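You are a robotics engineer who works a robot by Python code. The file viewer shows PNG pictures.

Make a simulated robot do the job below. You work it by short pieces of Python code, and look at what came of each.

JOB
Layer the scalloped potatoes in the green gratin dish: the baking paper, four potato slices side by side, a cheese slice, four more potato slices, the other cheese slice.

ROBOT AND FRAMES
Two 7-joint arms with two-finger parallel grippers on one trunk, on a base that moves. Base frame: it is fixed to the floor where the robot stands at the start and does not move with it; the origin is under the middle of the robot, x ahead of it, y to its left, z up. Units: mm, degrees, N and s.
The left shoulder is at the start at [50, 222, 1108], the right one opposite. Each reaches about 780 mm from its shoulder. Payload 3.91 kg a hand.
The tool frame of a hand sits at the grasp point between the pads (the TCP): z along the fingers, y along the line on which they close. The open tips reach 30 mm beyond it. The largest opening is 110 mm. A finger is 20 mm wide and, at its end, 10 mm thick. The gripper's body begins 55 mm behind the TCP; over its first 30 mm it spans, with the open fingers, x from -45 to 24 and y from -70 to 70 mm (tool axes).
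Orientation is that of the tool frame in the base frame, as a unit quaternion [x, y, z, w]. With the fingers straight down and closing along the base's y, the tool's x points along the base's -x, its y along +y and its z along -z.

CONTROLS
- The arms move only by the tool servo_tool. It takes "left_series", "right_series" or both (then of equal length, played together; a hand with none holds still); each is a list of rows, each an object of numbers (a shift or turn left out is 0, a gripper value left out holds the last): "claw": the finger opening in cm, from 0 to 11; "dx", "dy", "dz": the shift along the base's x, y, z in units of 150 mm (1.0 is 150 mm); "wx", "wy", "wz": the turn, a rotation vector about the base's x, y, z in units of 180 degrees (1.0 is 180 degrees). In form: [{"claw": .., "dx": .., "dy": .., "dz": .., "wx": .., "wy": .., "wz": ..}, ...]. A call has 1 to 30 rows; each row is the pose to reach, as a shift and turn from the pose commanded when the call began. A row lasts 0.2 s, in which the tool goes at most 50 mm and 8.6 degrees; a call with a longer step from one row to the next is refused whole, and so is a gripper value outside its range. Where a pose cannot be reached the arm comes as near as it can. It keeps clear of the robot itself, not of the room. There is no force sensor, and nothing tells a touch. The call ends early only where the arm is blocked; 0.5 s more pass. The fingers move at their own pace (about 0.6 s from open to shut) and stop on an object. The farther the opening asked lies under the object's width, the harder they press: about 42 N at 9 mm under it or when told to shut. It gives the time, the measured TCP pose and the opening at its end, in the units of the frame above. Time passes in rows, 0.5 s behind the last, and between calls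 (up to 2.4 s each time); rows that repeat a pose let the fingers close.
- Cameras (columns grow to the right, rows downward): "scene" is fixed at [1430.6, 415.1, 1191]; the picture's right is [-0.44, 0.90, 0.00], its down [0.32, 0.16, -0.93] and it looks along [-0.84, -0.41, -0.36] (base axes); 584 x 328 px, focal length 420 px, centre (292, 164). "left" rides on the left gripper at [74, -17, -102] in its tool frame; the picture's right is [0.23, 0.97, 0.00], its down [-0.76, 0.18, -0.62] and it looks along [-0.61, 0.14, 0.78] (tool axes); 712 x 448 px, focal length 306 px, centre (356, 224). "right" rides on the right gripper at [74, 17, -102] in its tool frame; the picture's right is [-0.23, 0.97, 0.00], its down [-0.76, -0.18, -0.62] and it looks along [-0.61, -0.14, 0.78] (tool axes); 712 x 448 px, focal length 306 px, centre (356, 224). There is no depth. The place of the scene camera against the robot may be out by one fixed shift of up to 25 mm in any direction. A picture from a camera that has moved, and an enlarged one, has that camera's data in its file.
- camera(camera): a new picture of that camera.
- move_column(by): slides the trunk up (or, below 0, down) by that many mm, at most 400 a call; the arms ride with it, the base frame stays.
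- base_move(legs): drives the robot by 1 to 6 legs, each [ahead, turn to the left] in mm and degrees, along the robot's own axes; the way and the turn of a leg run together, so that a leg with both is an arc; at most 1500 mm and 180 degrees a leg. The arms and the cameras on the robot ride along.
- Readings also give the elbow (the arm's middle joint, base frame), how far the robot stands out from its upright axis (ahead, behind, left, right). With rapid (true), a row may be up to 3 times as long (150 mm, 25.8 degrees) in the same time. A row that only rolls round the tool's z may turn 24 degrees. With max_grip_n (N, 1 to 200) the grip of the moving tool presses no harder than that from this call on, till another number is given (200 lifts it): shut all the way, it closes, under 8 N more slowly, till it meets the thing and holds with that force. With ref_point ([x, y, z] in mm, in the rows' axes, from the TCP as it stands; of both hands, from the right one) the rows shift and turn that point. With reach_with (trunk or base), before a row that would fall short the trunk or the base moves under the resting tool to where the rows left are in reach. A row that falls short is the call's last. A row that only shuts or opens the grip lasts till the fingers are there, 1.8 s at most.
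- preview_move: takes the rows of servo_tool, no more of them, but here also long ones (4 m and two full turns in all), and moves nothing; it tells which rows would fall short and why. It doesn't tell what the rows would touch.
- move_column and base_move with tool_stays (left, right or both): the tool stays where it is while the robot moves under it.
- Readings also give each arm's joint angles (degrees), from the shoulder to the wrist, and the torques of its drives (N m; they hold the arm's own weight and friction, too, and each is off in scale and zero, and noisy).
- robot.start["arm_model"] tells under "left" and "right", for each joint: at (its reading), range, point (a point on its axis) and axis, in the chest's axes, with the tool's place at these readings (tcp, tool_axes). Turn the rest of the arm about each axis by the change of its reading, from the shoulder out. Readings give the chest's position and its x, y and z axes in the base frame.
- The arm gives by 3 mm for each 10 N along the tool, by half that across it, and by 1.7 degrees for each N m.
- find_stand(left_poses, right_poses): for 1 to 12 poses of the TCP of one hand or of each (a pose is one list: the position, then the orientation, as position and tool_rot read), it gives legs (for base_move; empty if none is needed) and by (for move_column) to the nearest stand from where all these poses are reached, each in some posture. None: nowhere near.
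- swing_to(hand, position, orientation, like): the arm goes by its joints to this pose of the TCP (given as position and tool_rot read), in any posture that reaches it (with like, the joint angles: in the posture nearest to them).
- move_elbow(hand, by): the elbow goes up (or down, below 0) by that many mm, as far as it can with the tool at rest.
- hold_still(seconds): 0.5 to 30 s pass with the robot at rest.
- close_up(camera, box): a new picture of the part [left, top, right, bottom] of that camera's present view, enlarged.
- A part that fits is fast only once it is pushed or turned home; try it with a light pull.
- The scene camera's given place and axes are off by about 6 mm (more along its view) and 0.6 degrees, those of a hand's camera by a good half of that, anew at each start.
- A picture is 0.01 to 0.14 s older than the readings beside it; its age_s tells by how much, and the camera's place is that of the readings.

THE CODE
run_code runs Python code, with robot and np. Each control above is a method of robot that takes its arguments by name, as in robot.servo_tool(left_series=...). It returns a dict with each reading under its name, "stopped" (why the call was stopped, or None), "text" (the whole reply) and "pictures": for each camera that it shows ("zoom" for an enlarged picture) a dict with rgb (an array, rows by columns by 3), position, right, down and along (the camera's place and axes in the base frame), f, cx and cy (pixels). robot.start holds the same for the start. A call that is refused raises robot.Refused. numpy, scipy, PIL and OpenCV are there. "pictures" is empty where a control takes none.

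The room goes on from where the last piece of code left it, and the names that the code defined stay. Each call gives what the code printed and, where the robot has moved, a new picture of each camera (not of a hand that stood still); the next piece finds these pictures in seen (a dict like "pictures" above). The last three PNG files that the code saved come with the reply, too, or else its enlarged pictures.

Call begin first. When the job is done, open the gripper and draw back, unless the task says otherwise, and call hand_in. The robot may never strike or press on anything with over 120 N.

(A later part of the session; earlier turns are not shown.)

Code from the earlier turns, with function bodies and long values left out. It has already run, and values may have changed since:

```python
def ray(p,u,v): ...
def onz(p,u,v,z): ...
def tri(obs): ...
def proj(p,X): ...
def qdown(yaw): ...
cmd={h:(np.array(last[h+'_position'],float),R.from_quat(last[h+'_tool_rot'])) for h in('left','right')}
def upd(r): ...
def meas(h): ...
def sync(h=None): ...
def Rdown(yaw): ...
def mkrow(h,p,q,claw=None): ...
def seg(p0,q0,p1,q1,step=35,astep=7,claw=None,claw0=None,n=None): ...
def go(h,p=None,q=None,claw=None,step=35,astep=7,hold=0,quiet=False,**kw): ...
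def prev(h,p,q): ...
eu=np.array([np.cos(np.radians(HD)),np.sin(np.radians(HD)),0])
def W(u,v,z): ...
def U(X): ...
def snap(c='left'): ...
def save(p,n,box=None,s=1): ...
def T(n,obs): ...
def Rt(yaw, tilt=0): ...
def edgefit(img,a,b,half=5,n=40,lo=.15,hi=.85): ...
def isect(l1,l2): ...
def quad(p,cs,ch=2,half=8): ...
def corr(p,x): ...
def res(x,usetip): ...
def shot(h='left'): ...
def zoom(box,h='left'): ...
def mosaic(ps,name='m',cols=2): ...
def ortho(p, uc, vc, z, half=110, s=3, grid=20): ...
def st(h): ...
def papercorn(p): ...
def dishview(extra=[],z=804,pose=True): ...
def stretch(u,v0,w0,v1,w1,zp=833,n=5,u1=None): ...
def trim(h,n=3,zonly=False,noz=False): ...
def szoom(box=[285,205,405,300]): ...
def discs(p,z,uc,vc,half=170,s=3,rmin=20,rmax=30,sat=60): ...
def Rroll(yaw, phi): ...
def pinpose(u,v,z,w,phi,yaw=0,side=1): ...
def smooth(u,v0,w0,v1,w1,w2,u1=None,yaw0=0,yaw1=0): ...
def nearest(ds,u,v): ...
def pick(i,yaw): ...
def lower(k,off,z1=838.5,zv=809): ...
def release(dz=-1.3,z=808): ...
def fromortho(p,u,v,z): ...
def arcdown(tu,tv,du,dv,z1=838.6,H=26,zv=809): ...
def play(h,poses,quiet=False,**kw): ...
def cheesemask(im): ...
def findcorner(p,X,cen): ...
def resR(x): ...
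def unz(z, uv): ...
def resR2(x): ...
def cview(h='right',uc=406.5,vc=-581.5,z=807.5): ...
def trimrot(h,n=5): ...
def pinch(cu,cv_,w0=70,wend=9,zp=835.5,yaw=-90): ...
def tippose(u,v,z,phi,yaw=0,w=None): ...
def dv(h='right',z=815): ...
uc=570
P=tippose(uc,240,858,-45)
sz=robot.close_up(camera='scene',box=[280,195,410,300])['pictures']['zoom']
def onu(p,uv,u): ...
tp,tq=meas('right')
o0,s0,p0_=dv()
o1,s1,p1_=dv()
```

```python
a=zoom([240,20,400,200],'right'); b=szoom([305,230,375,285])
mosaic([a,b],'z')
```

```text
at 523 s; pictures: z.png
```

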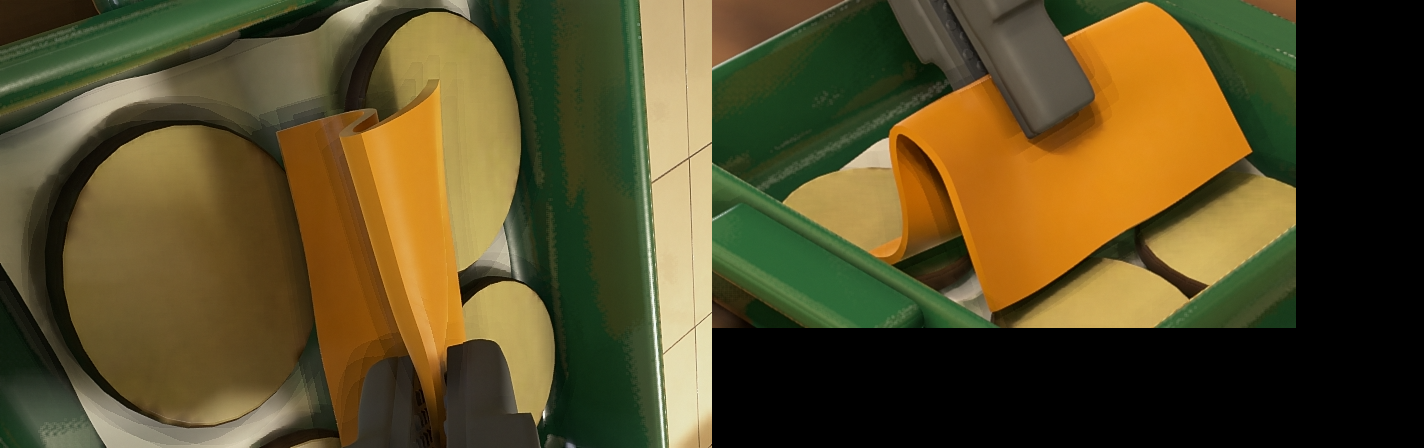

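```python
play('right',[tippose(uc,v,z,ph) for v,z,ph in [(268,836.5,-45),(268,835,-43),(268,833.5,-39),(268,832,-35),(268,831,-30),(268,831,-30)]])
o0,s0,p0_=dv(); a=zoom([240,20,420,200],'right')
mosaic([s0,a,o0],'z',3)
```

```text
right U [569.6 252.7 857.1] err [-0.4 -0.3  0.1] rot [0.05, 0.32, 0.24] w 4.6 j [58, 51, -62, 82, -101, 60, -106] tq [8.64, 2.95, 5.21, 2.49, 0.13, -0.63, -0.04] cz 1132.6 t 524.4
at 525 s; pictures: scene, right
```

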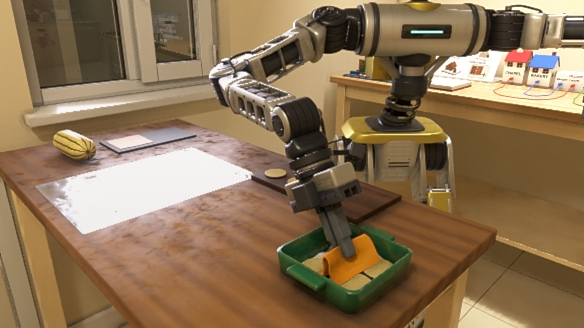

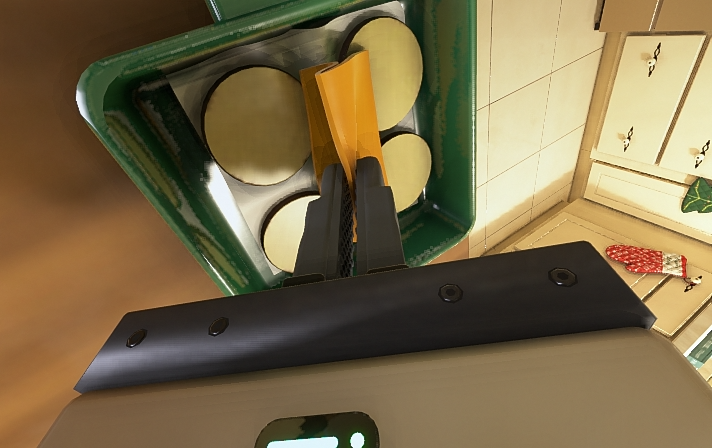

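```python
mosaic([s0,a],'z1'); mosaic([o0],'o',1)
```

```text
at 525 s; pictures: z1.png, o.png
```

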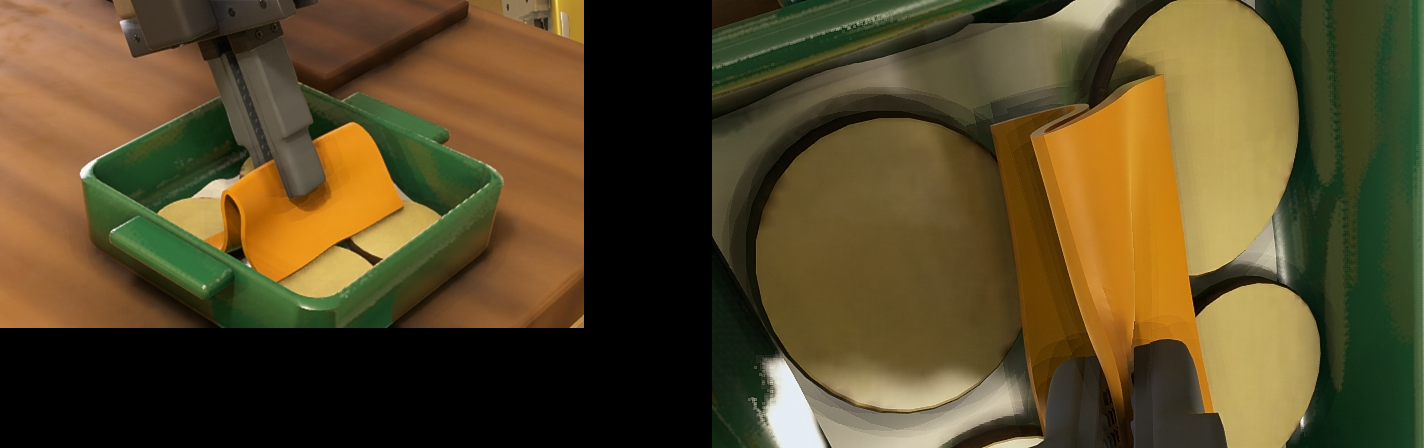

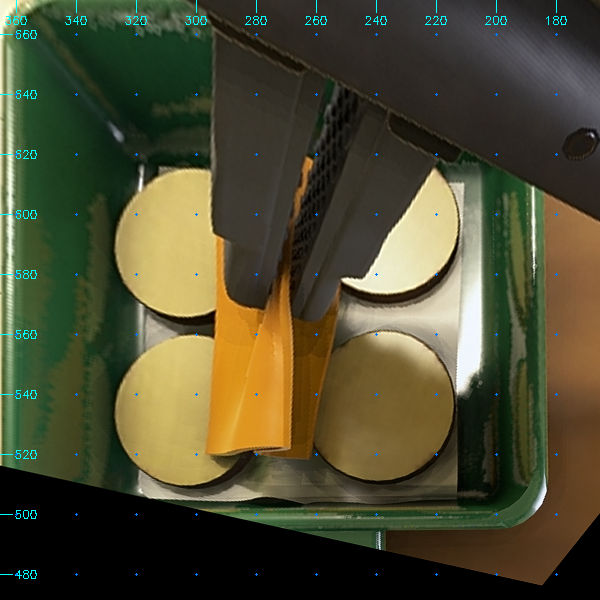

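```python
play('right',[tippose(uc,v,z,ph) for v,z,ph in [(267.5,830,-25),(267,829,-20),(266.5,828,-15),(266,827,-10),(266,826,-5),(266,825,0),(266,825,0)]])
o0,s0,p0_=dv()
play('right',[tippose(uc,v,z,ph) for v,z,ph in [(266,823,0),(266,821,0),(266,819,0),(266,819,0)]])
o1,s1,p1_=dv()
mosaic([s0,s1],'z'); mosaic([o0,o1],'o')
```

```text
right U [570.6 264.9 856.2] err [ 0.6 -1.1  1.2] rot [0.0, 0.0, 0.14] w 4.7 j [72, 32, -73, 58, -107, 89, -106] tq [10.84, 0.78, 4.12, 1.86, 0.04, -0.08, -0.01] cz 1132.6 t 526.3
right U [569.8 267.4 849. ] err [-0.2  1.4  0. ] rot [0.0, 0.0, 0.14] w 4.7 j [72, 31, -73, 58, -107, 88, -106] tq [10.48, 0.92, 3.94, 1.78, 0.04, 0.0, -0.02] cz 1132.6 t 527.4
at 528 s; pictures: scene, right, z.png, o.png
```

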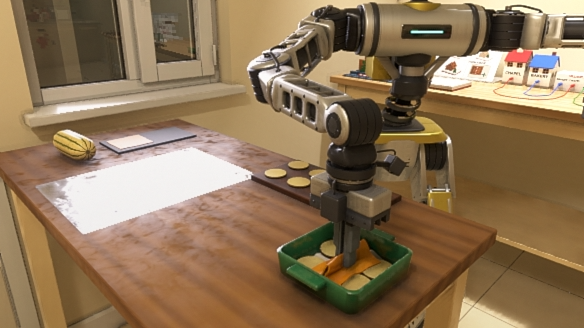

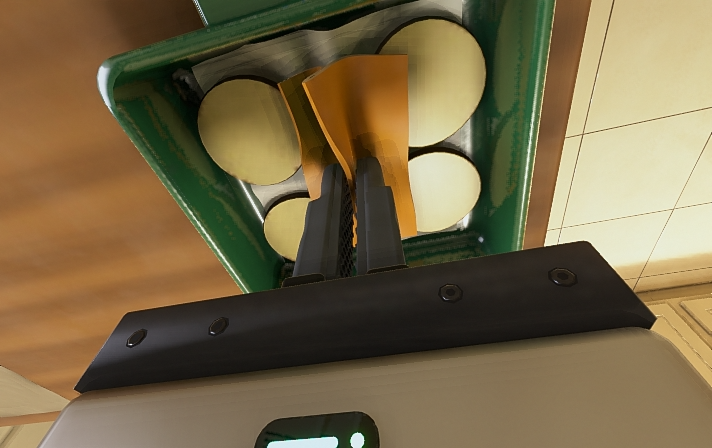

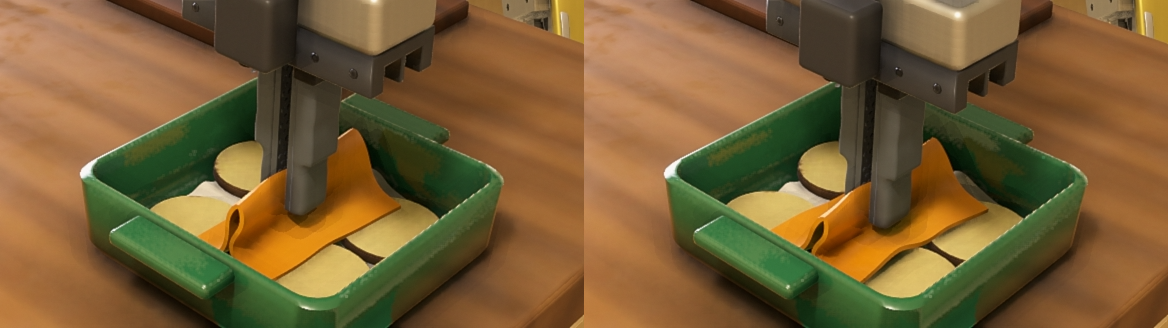

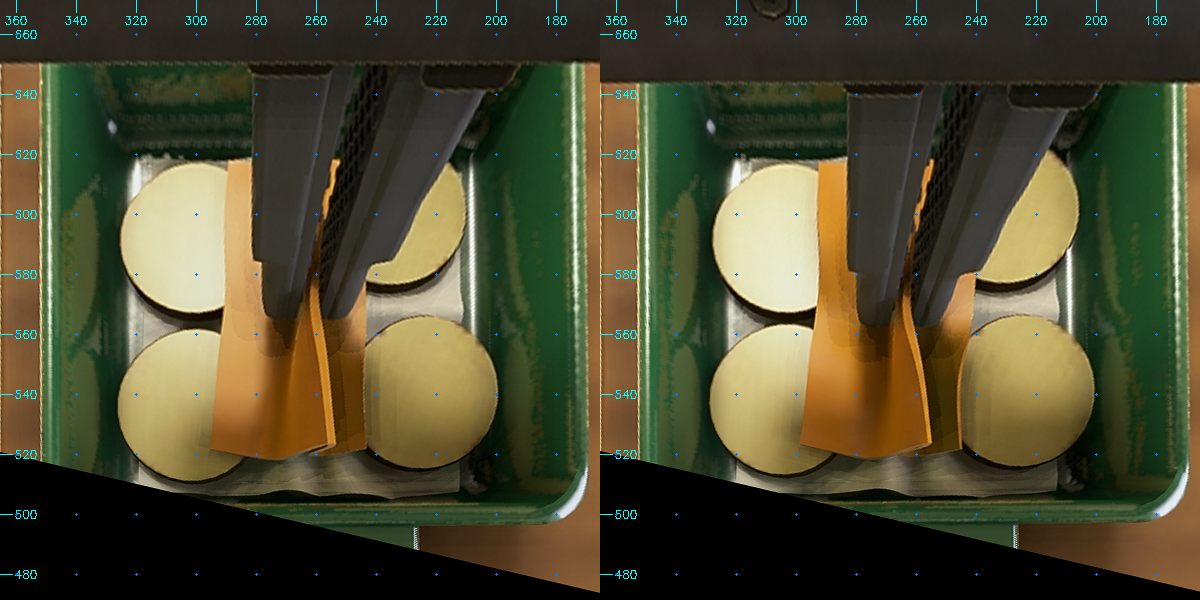

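```python
a=zoom([190,40,370,200],'right'); b=szoom([305,225,375,280])
mosaic([a,b],'z')
```

```text
at 528 s; pictures: z.png
```

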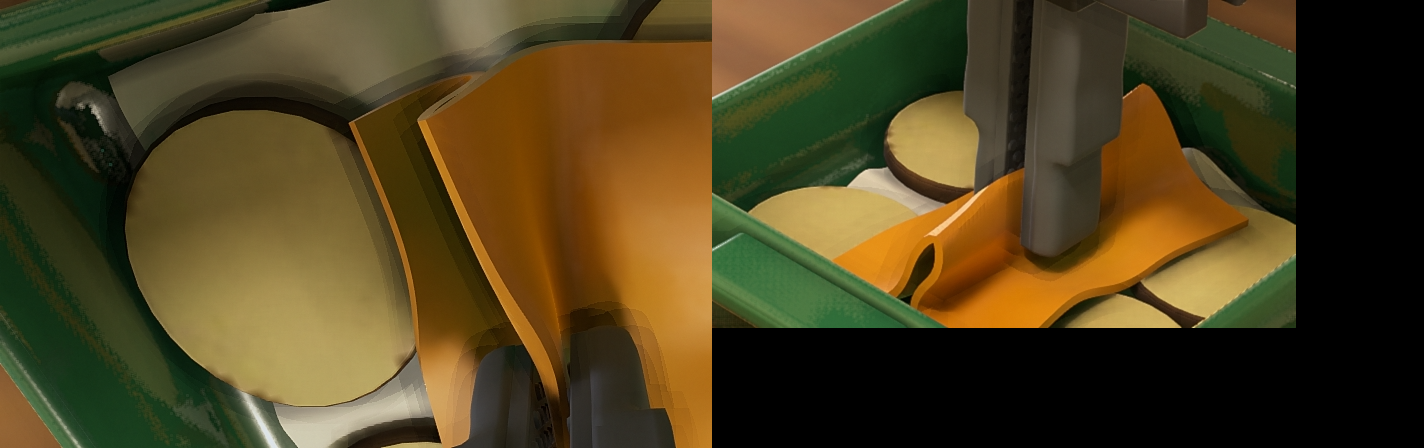

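```python
p0,q0=cmd['right']
play('right',[(p0,q0,w) for w in (9,14,20,26)])
o0,s0,p0_=dv()
play('right',[(p0,q0,w) for w in (33,40,48,56)])
o1,s1,p1_=dv()
mosaic([s0,s1],'z'); mosaic([o0,o1],'o')
```

```text
right U [569.8 267.4 849.1] err [-0.2  1.4  0.1] rot [-0.02, -0.11, 0.14] w 26.3 j [72, 32, -73, 58, -107, 88, -106] tq [11.05, 0.59, 4.14, 1.5, 0.06, 0.0, -0.08] cz 1132.6 t 547.7
right U [569.8 267.4 849.1] err [-0.2  1.4  0.1] rot [-0.02, -0.11, 0.14] w 56.2 j [72, 32, -73, 58, -107, 88, -106] tq [11.1, 0.53, 4.13, 1.72, 0.04, 0.01, -0.09] cz 1132.6 t 549.7
at 550 s; pictures: scene, right, z.png, o.png
```

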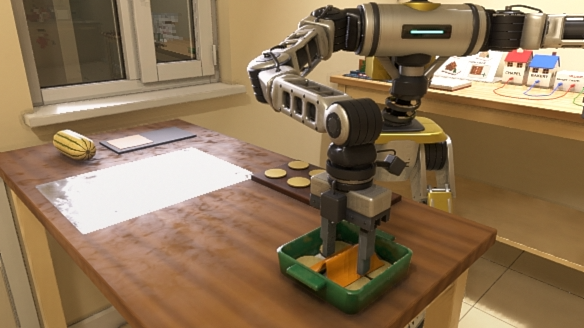

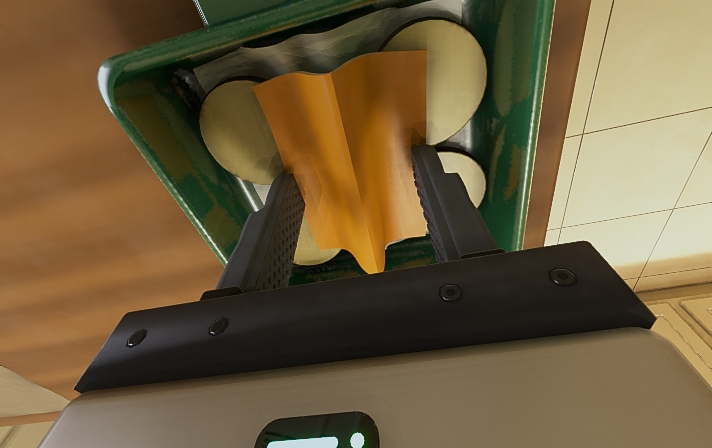

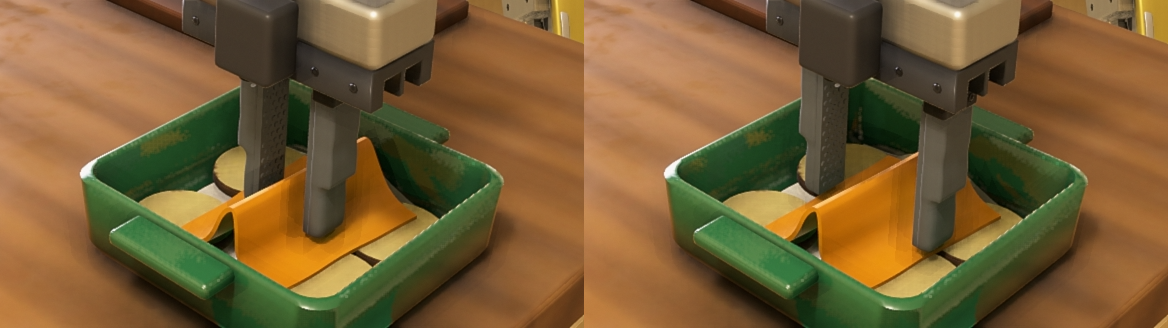

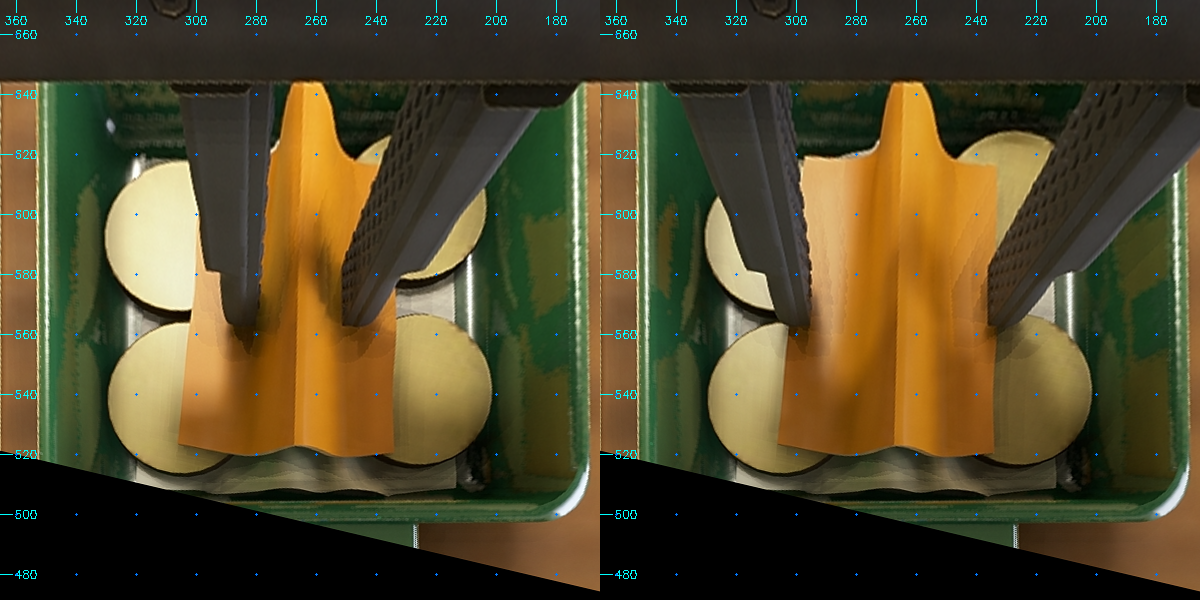

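```python
go('right',W(570,266.5,852),claw=40,step=4,hold=1,quiet=True)
go('right',W(570,266.5,843),step=2,hold=1)
o0,s0,p0_=dv()
p0,q0=cmd['right']
play('right',[(p0,q0,w) for w in (45,50,55,60)])
o1,s1,p1_=dv()
mosaic([s0,s1],'z'); mosaic([o0,o1],'o')
```

```text
right U [570.7 266.7 844.6] err [0.7 0.2 1.6] rot [-0.02, -0.11, 0.14] w 40.4 j [72, 31, -73, 57, -107, 87, -106] tq [10.52, 0.27, 3.8, 1.53, 0.08, -0.03, -0.06] cz 1132.7 t 551.5
right U [570.5 266.7 844.4] err [0.5 0.2 1.4] rot [-0.02, -0.11, 0.14] w 60.0 j [72, 31, -73, 58, -107, 87, -106] tq [10.08, 0.63, 3.61, 1.51, 0.09, 0.0, -0.07] cz 1132.7 t 557.5
at 558 s; pictures: scene, right, z.png, o.png
```

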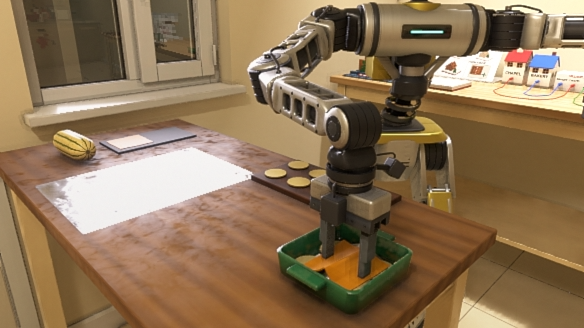

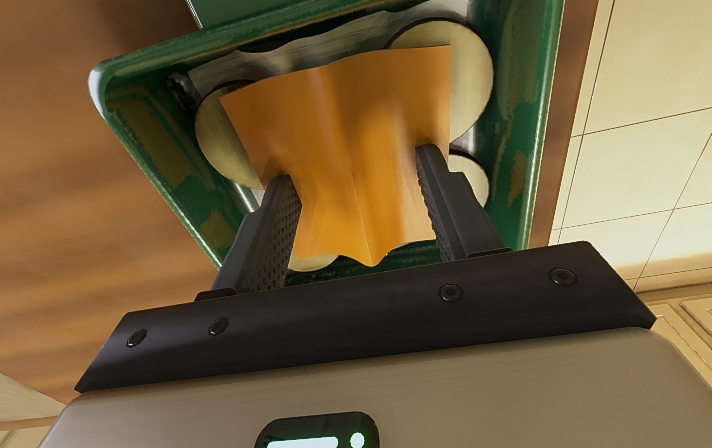

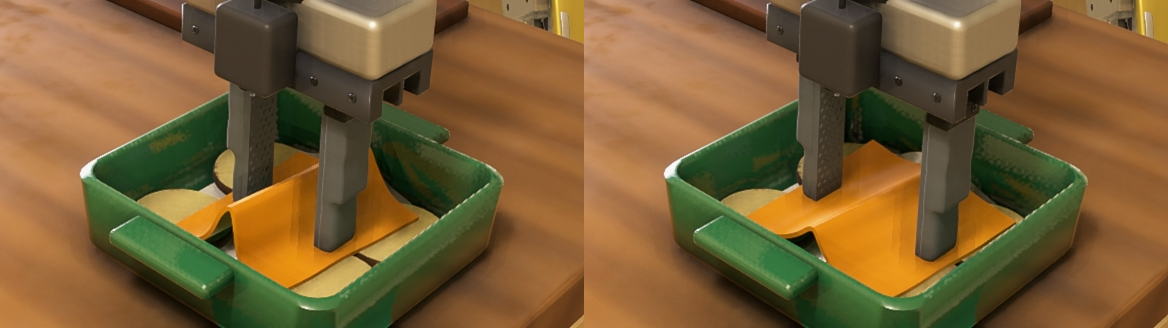

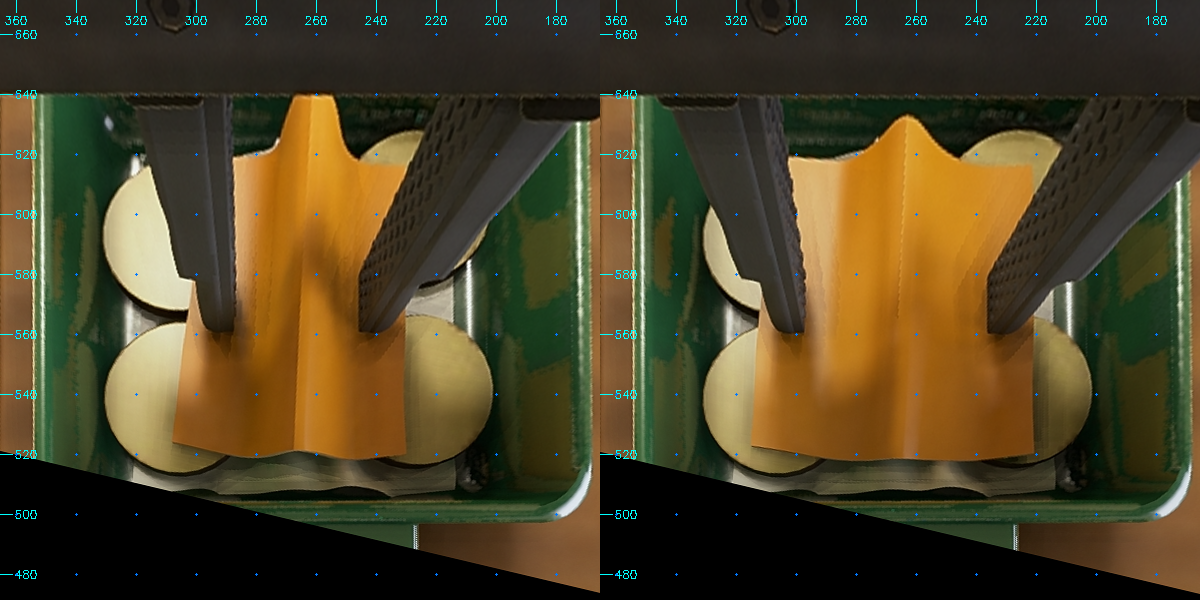

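```python
p0,q0=cmd['right']
play('right',[(p0,q0,w) for w in (64,68,68)])
go('right',W(570,266.5,860),step=4,quiet=True)
def dishviewR(z=815,extra=[]):
    go('right',W(556,266,895),Rt(0),claw=105,step=15,hold=3,quiet=True)
    p=shot('right'); mosaic(extra+[ortho(p,571.5,265.5,z,half=100)],'o',min(3,len(extra)+1)); mosaic([szoom([275,205,415,310])],'z',1); return p
p=dishviewR()
```

```text
right U [570.7 266.4 844.4] err [ 0.7 -0.1  1.4] rot [-0.02, -0.11, 0.12] w 67.5 j [72, 31, -73, 58, -107, 87, -106] tq [10.0, 0.32, 3.59, 1.21, 0.05, 0.05, -0.09] cz 1132.7 t 558.3
at 561 s; pictures: scene, right, o.png, z.png
```

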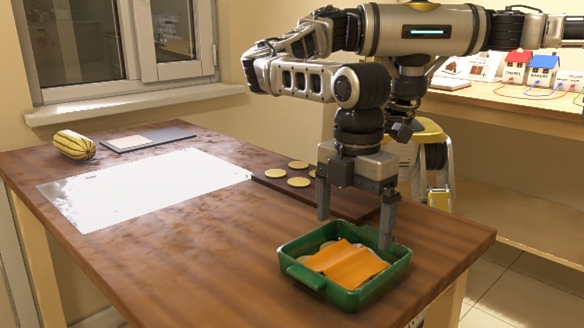

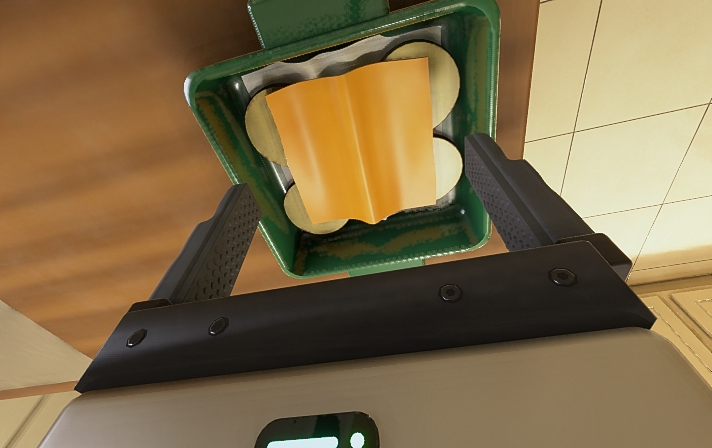

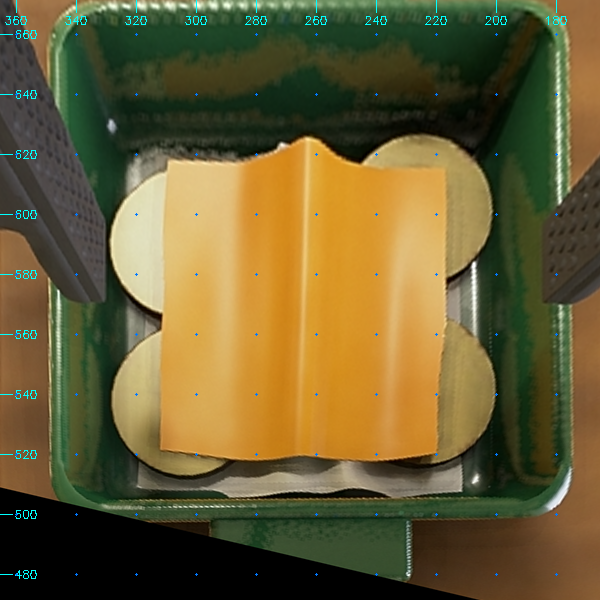

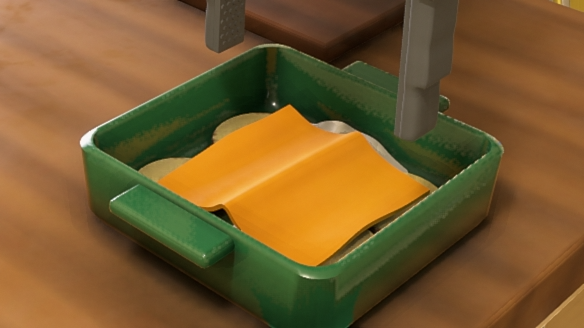

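```python
go('right',W(541,264.8,885),claw=106,step=10,hold=1)
go('right',W(541,264.8,850),step=5,hold=1)
o0,s0,p0_=dv()
for zz in (846,844,842.5,841.5,840.5):
    go('right',W(541,264.8,zz),step=2,hold=1)
    if U(meas('right')[0])[2]-zz>2.6: break
o1,s1,p1_=dv()
mosaic([s0,s1],'z'); mosaic([o0,o1],'o')
```

```text
right U [541.  263.5 885.3] err [ 0.  -1.3  0.3] rot [0.11, -0.02, 0.12] w 105.8 j [74, 35, -72, 69, -105, 92, -98] tq [11.21, 0.38, 4.63, 1.55, 0.13, 0.08, -0.05] cz 1132.6 t 561.9
right U [541.1 264.  850.2] err [ 0.1 -0.8  0.2] rot [0.11, -0.02, 0.12] w 105.8 j [71, 34, -74, 67, -107, 89, -99] tq [10.22, 0.38, 4.33, 1.57, 0.02, -0.15, -0.03] cz 1132.6 t 563.7
right U [540.7 264.9 847.9] err [-0.3  0.1  1.9] rot [0.11, -0.02, 0.12] w 105.8 j [70, 34, -74, 67, -107, 88, -100] tq [10.38, 0.31, 4.51, 1.41, 0.04, -0.05, -0.09] cz 1132.6 t 564.4
right U [540.9 265.1 843.8] err [-0.1  0.3 -0.2] rot [0.11, -0.02, 0.12] w 105.8 j [70, 34, -74, 66, -107, 88, -100] tq [10.48, 0.19, 4.32, 1.24, 0.01, -0.09, -0.11] cz 1132.6 t 564.9
right U [541.  264.2 843.9] err [-0.  -0.6  1.4] rot [0.11, -0.02, 0.12] w 105.8 j [70, 33, -74, 66, -107, 88, -100] tq [10.29, 0.18, 4.47, 1.26, 0.03, -0.11, -0.1] cz 1132.6 t 565.4
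right U [541.3 264.6 842.2] err [ 0.3 -0.2  0.7] rot [0.0, 0.0, 0.12] w 105.8 j [70, 33, -74, 66, -107, 88, -100] tq [10.64, 0.02, 4.23, 1.29, 0.07, 0.02, -0.08] cz 1132.7 t 565.9
right U [541.3 264.6 842.1] err [ 0.3 -0.2  1.6] rot [0.0, 0.0, 0.12] w 105.8 j [70, 33, -74, 66, -107, 88, -100] tq [10.06, -0.18, 3.99, 1.3, 0.09, -0.01, -0.07] cz 1132.7 t 566.4
at 566 s; pictures: scene, right, z.png, o.png
```

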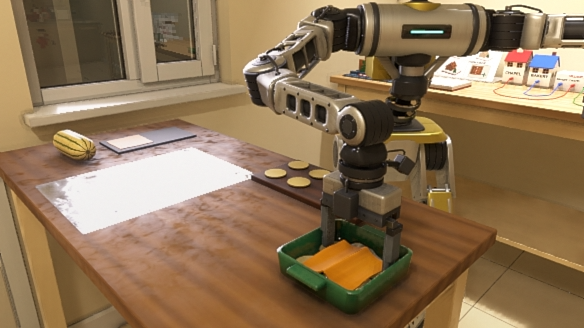

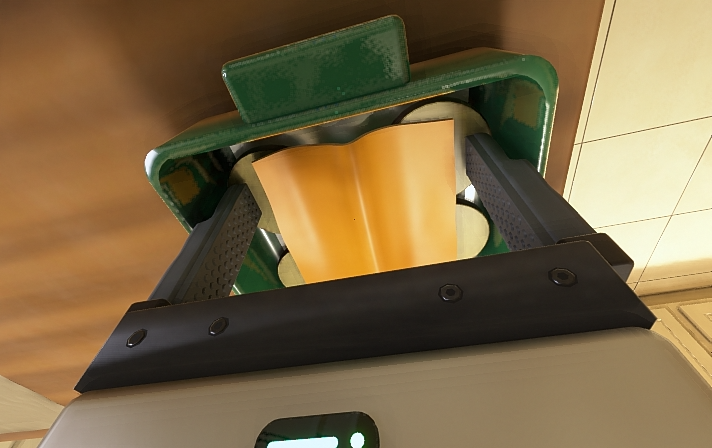

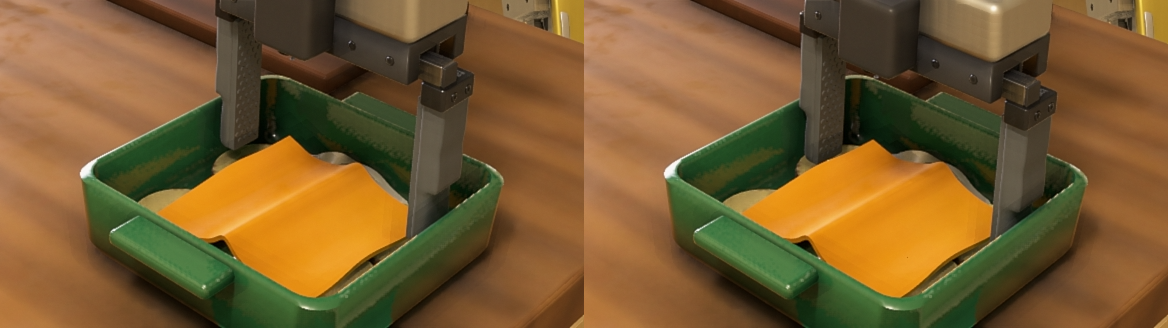

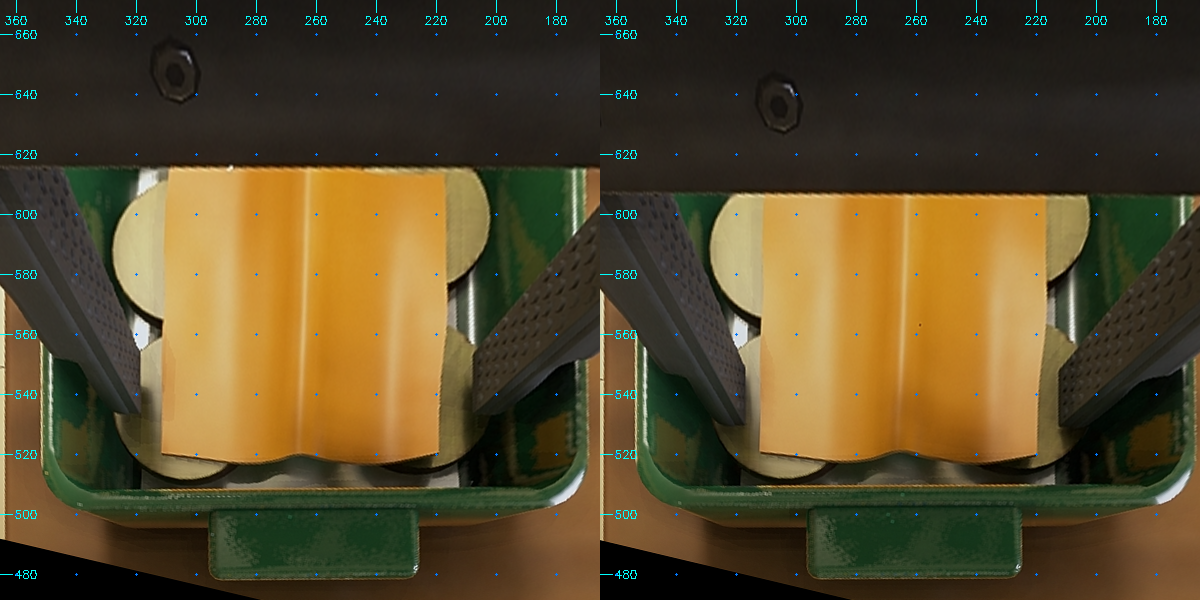

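```python
go('right',W(541,265.3,840),hold=0,quiet=True)
p0,q0=cmd['right']
play('right',[(p0,q0,w) for w in (102,98,94,94)])
o1,s1,p1_=dv()
go('right',W(541,265.3,858),step=4,quiet=True)
p=dishviewR(extra=[o1])
```

```text
right U [541.3 264.8 842. ] err [ 0.3 -0.5  2. ] rot [0.0, 0.0, 0.12] w 94.1 j [70, 33, -74, 66, -107, 88, -100] tq [9.34, 0.72, 3.55, 0.86, 0.0, -0.08, -0.09] cz 1132.7 t 567.7
at 570 s; pictures: scene, right, o.png, z.png
```

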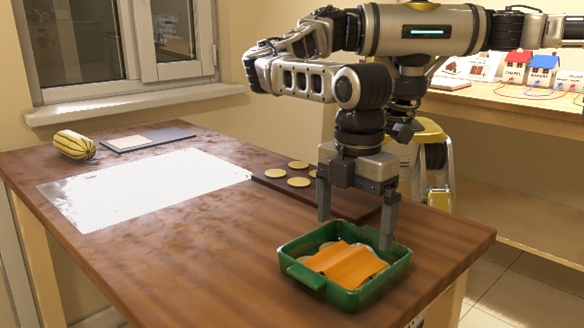

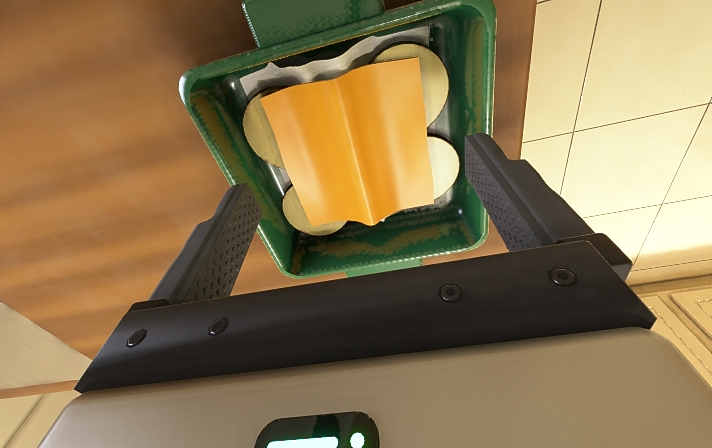

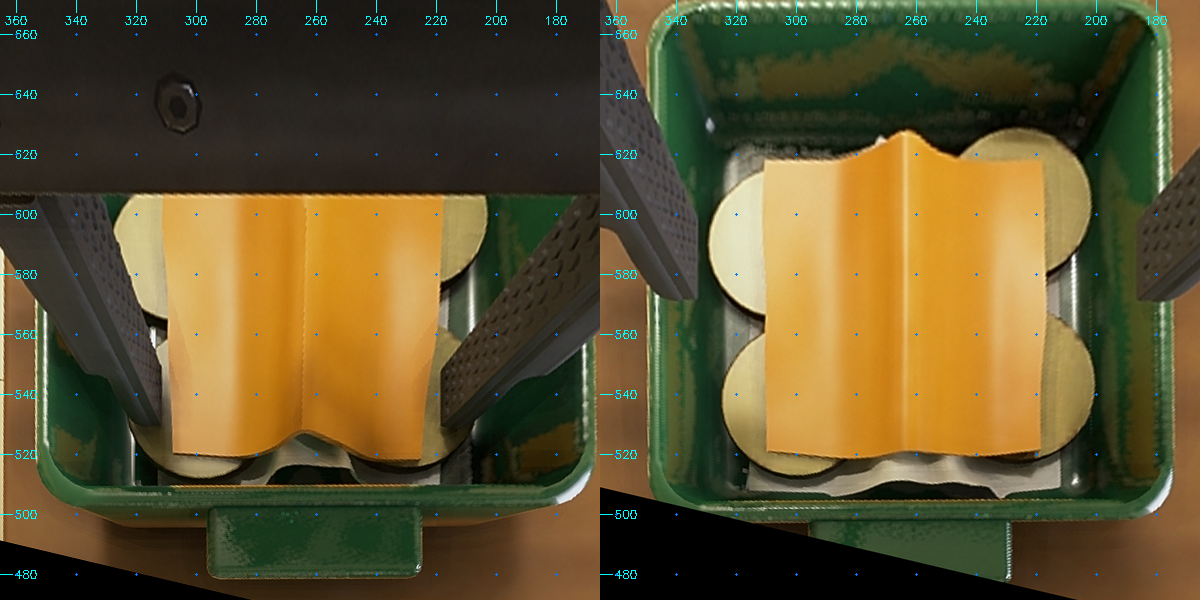

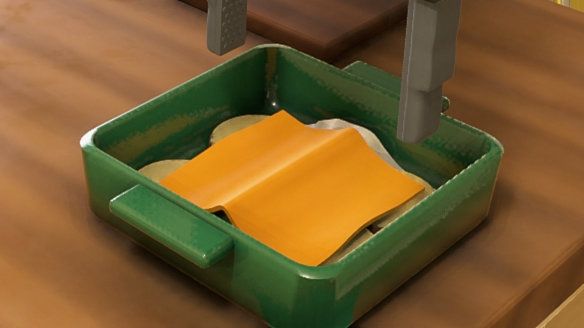

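```python
go('right',W(568,264,885),Rt(-90),claw=44,step=10,hold=1)
go('right',W(568,264,860),step=6,quiet=True)
go('right',W(568,264,846),step=2,hold=1)
o0,s0,p0_=dv()
go('right',W(568,264,842),step=1,hold=5)
o1,s1,p1_=dv()
mosaic([s0,s1],'z'); mosaic([o0,o1],'o')
```

```text
right U [568.2 264.5 884.5] err [ 0.2  0.5 -0.5] rot [0.07, -0.09, 0.07] w 43.7 j [73, 32, -68, 61, -109, 94, -15] tq [10.72, 0.23, 3.97, 2.12, 0.02, -0.07, -0.08] cz 1132.6 t 573.5
right U [568.  262.2 847.1] err [ 0.  -1.8  1.1] rot [0.07, -0.09, 0.16] w 43.7 j [69, 32, -69, 59, -110, 89, -16] tq [10.51, 1.22, 3.97, 2.22, 0.02, 0.01, -0.03] cz 1132.6 t 576.5
right U [567.7 261.9 842.7] err [-0.3 -2.1  0.7] rot [0.07, -0.09, 0.16] w 43.7 j [69, 31, -69, 59, -110, 89, -16] tq [10.17, 0.47, 3.66, 1.7, 0.06, -0.01, -0.06] cz 1132.7 t 578.5
at 579 s; pictures: scene, right, z.png, o.png
```

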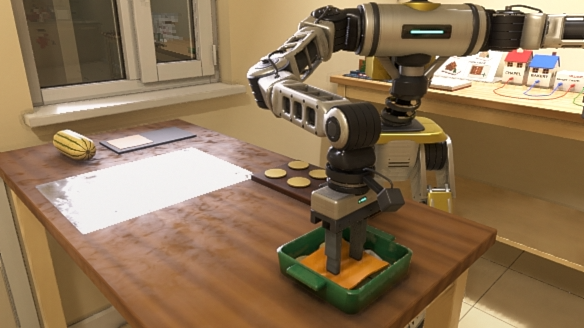

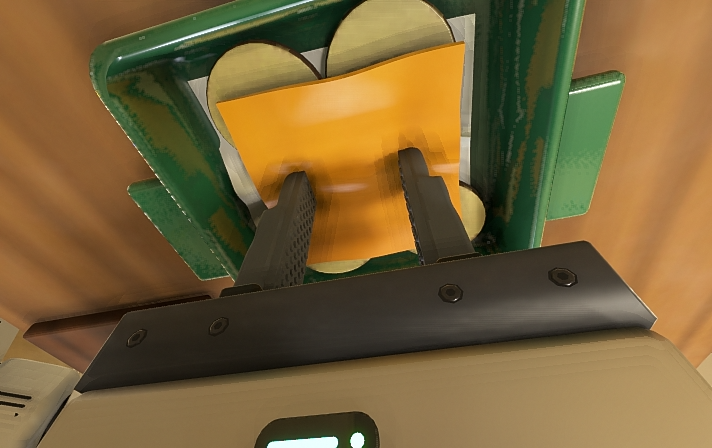

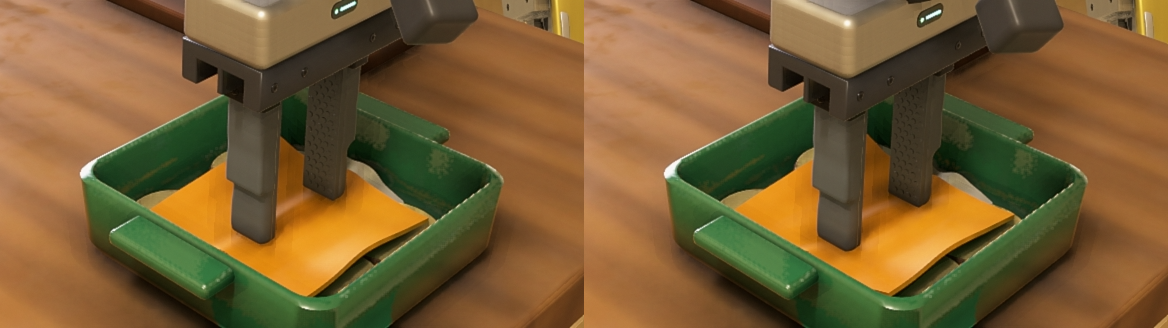

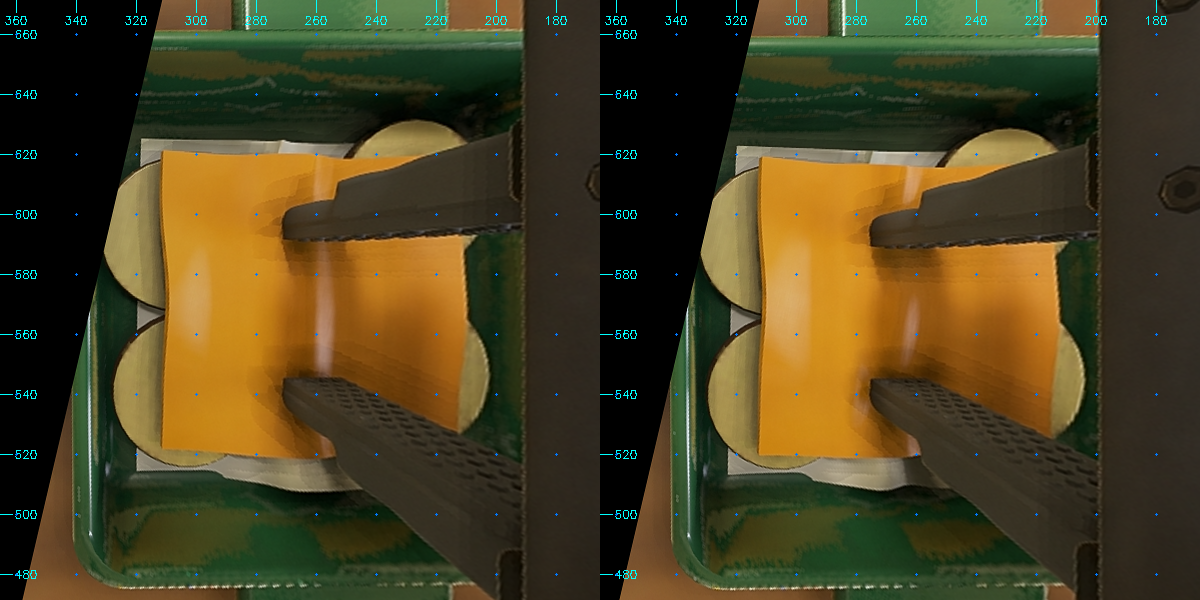

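```python
go('right',W(570.5,266,842),step=1,hold=3)
go('right',W(570.5,266,885),step=6,quiet=True)
p=dishviewR()
```

```text
right U [570.6 264.9 841.9] err [ 0.1 -1.1 -0.1] rot [0.07, -0.09, 0.16] w 43.7 j [69, 31, -69, 57, -110, 89, -17] tq [10.37, 0.37, 3.79, 1.83, 0.01, -0.18, -0.08] cz 1132.6 t 580.0
at 585 s; pictures: scene, right, o.png, z.png
```

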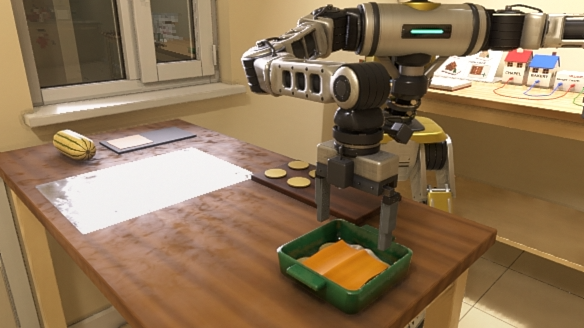

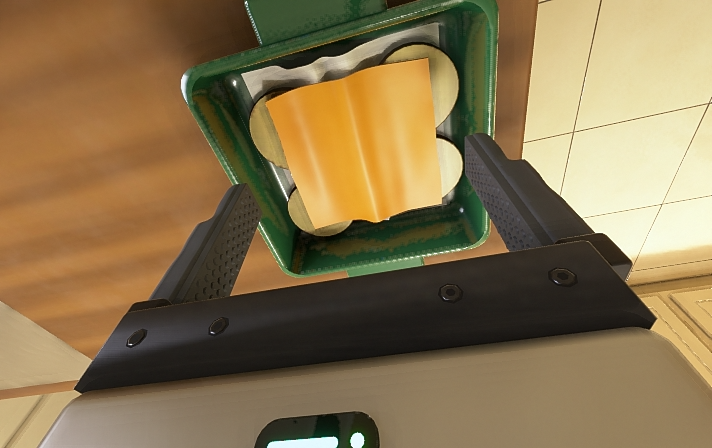

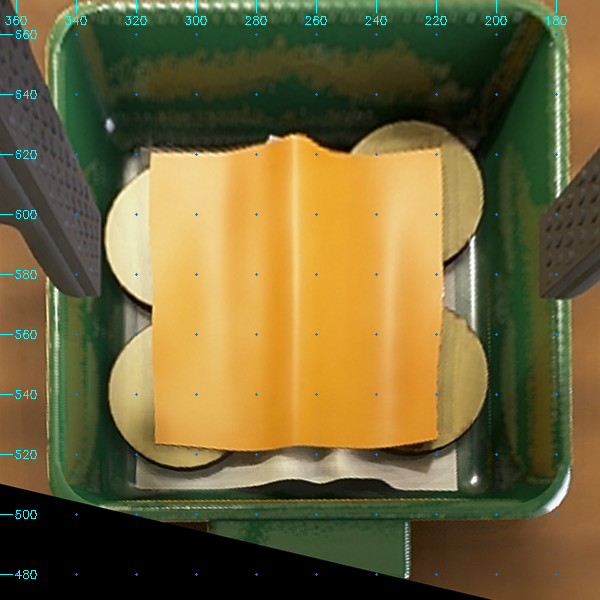

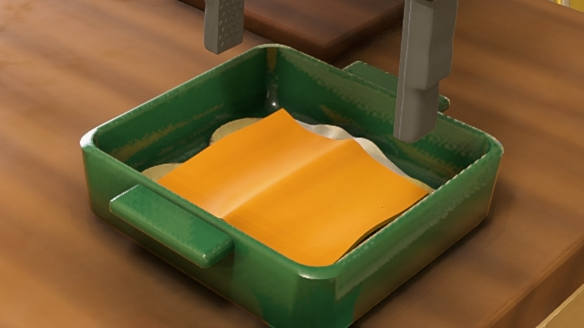

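```python
go('right',W(520,180,1000),Rt(-10),claw=100,step=25)
r=upd(robot.base_move(legs=[[0,-49.5]])); print(r['robot x, y, heading'],r['stopped'],U(r['chest position'])); sync()
print(U(cmd['left'][0]),U(cmd['right'][0]))
go('right',W(380,-400,1020),Rt(-70),step=30)
go('left',W(480,265,950),Rt(0),step=30,hold=1)
go('left',W(540,265,920),Rt(0),step=30,hold=1)
p=dishview(z=815)
```

```text
right U [ 520.   180.1 1001. ] err [0.  0.1 1. ] rot [-0.06, -0.22, 0.27] w 99.8 j [80, 51, -65, 93, -96, 107, -80] tq [9.33, 0.74, 5.21, 0.29, 0.11, 0.08, -0.11] cz 1133.4 t 586.9
[275.0, 190.0, -19.9] None [   0.5    0.3 1133.4]
[ 382.2  278.  1020.2] [ 472.6 -281.7 1000.5]
right U [ 380.3 -399.4 1021.3] err [0.3 0.6 1.3] rot [-0.16, -0.0, -0.06] w 99.8 j [76, 78, -60, 106, -88, 107, -82] tq [5.99, 1.22, 4.79, -1.11, -0.01, 0.1, -0.04] cz 1133.4 t 591.3
left U [480.1 262.4 948.7] err [ 0.1 -2.6 -1.3] rot [0.25, 0.07, -0.22] w 100.4 j [83, 51, -80, 94, 86, -96, 42] tq [7.83, 0.73, 3.37, 0.47, -0.13, 0.17, -0.03] cz 1133.5 t 592.7
left U [541.  262.7 920. ] err [ 1.  -2.3  0. ] rot [0.25, 0.07, -0.22] w 100.4 j [82, 41, -80, 74, 83, -92, 32] tq [9.26, 0.81, 3.21, 0.86, -0.12, 0.17, 0.04] cz 1133.5 t 593.8
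at 595 s; pictures: scene, right, left, o.png, z.png
```

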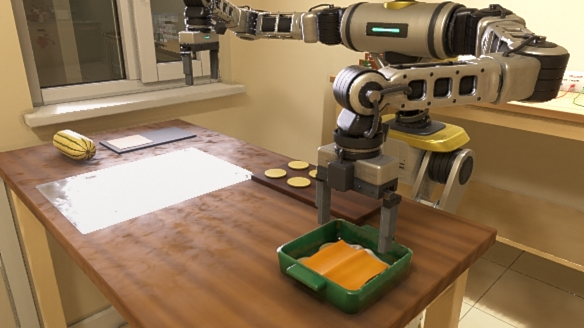

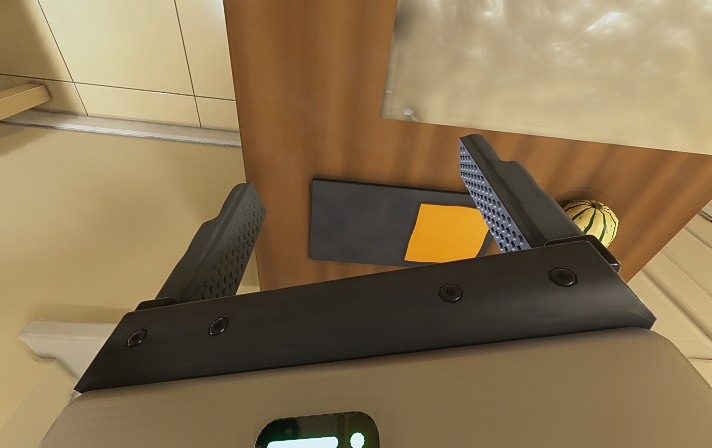

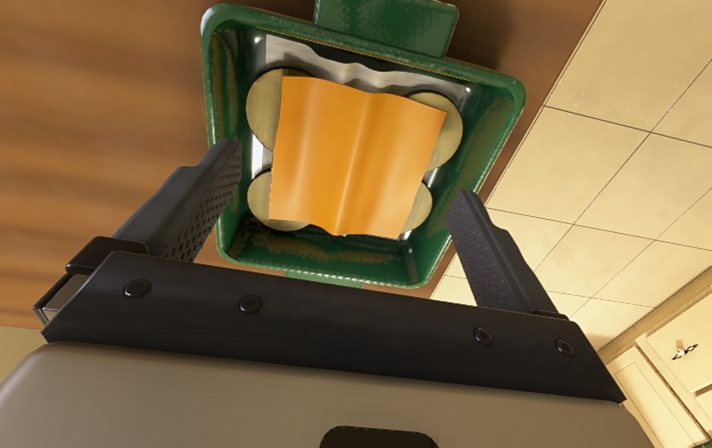

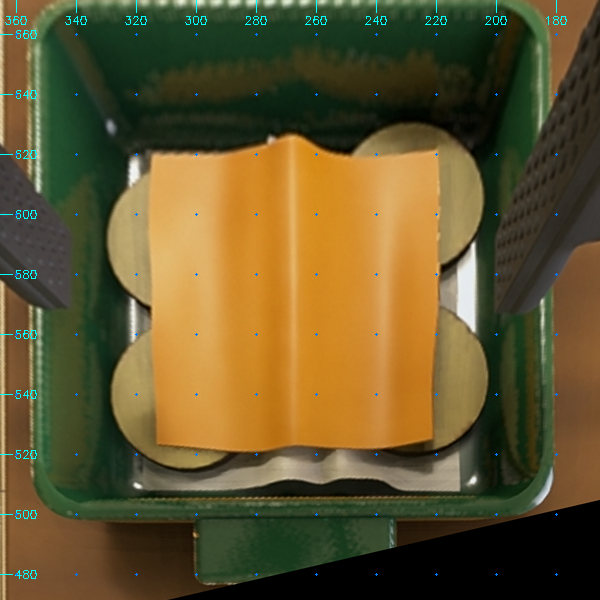

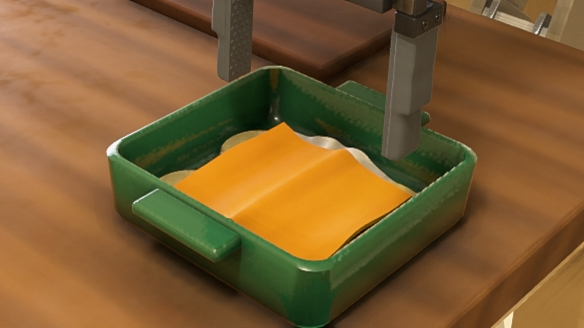

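```python
trim('left',2)
Q={'FR':(599,240),'FL':(599,294),'NR':(545,240),'NL':(545,294)}
def lower2(k,z1=847.5):
    uu,vv=Q[k]
    go('left',W(uu,vv,897),step=28,hold=1,quiet=True)
    go('left',W(uu,vv,z1+14),step=7,hold=1)
    go('left',W(uu,vv,z1),step=2.5,hold=1)
    p=shot(); mosaic([ortho(p,571.5,265.5,819,half=100),szoom()],'o')
off=pick(4,45); lower2('FR')
```

```text
trim [ 0.6 -2.5 -0.6]
disc [398.3  -6.5  50.   51.5] err [0.3 1.3 0.8] w 63.6
left U [396.4  -5.1 844.2] err [-1.4  1.9  0.6] rot [0.09, 0.14, -0.12] w 63.6 j [72, 15, -88, 95, 73, -89, 126] tq [8.06, -1.66, 3.18, 1.18, -0.13, 0.2, -0.05] cz 1133.2 t 600.7
left U [397.6  -5.7 897. ] err [-0.2  1.3  0. ] rot [-0.03, 0.11, -0.12] w 49.3 j [77, 15, -83, 98, 78, -95, 127] tq [8.59, -1.23, 3.46, 0.97, 0.05, 0.02, -0.03] cz 1133.1 t 604.9
in hand (array([-0.3,  0.6]), array([46.4, 51.4]))
left U [598.9 241.4 862.3] err [-0.1  1.4  0.8] rot [-0.03, 0.11, -0.12] w 49.3 j [78, 26, -80, 48, 79, -86, 67] tq [10.57, 0.78, 2.44, 1.25, -0.02, 0.12, 0.02] cz 1130.8 t 609.5
left U [599.1 240.6 847.2] err [ 0.1  0.6 -0.3] rot [0.09, 0.14, -0.12] w 49.3 j [77, 25, -83, 46, 80, -84, 66] tq [10.39, 0.78, 2.31, 0.93, -0.08, 0.17, 0.02] cz 1131.7 t 611.2
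at 611 s; pictures: scene, left, o.png
```

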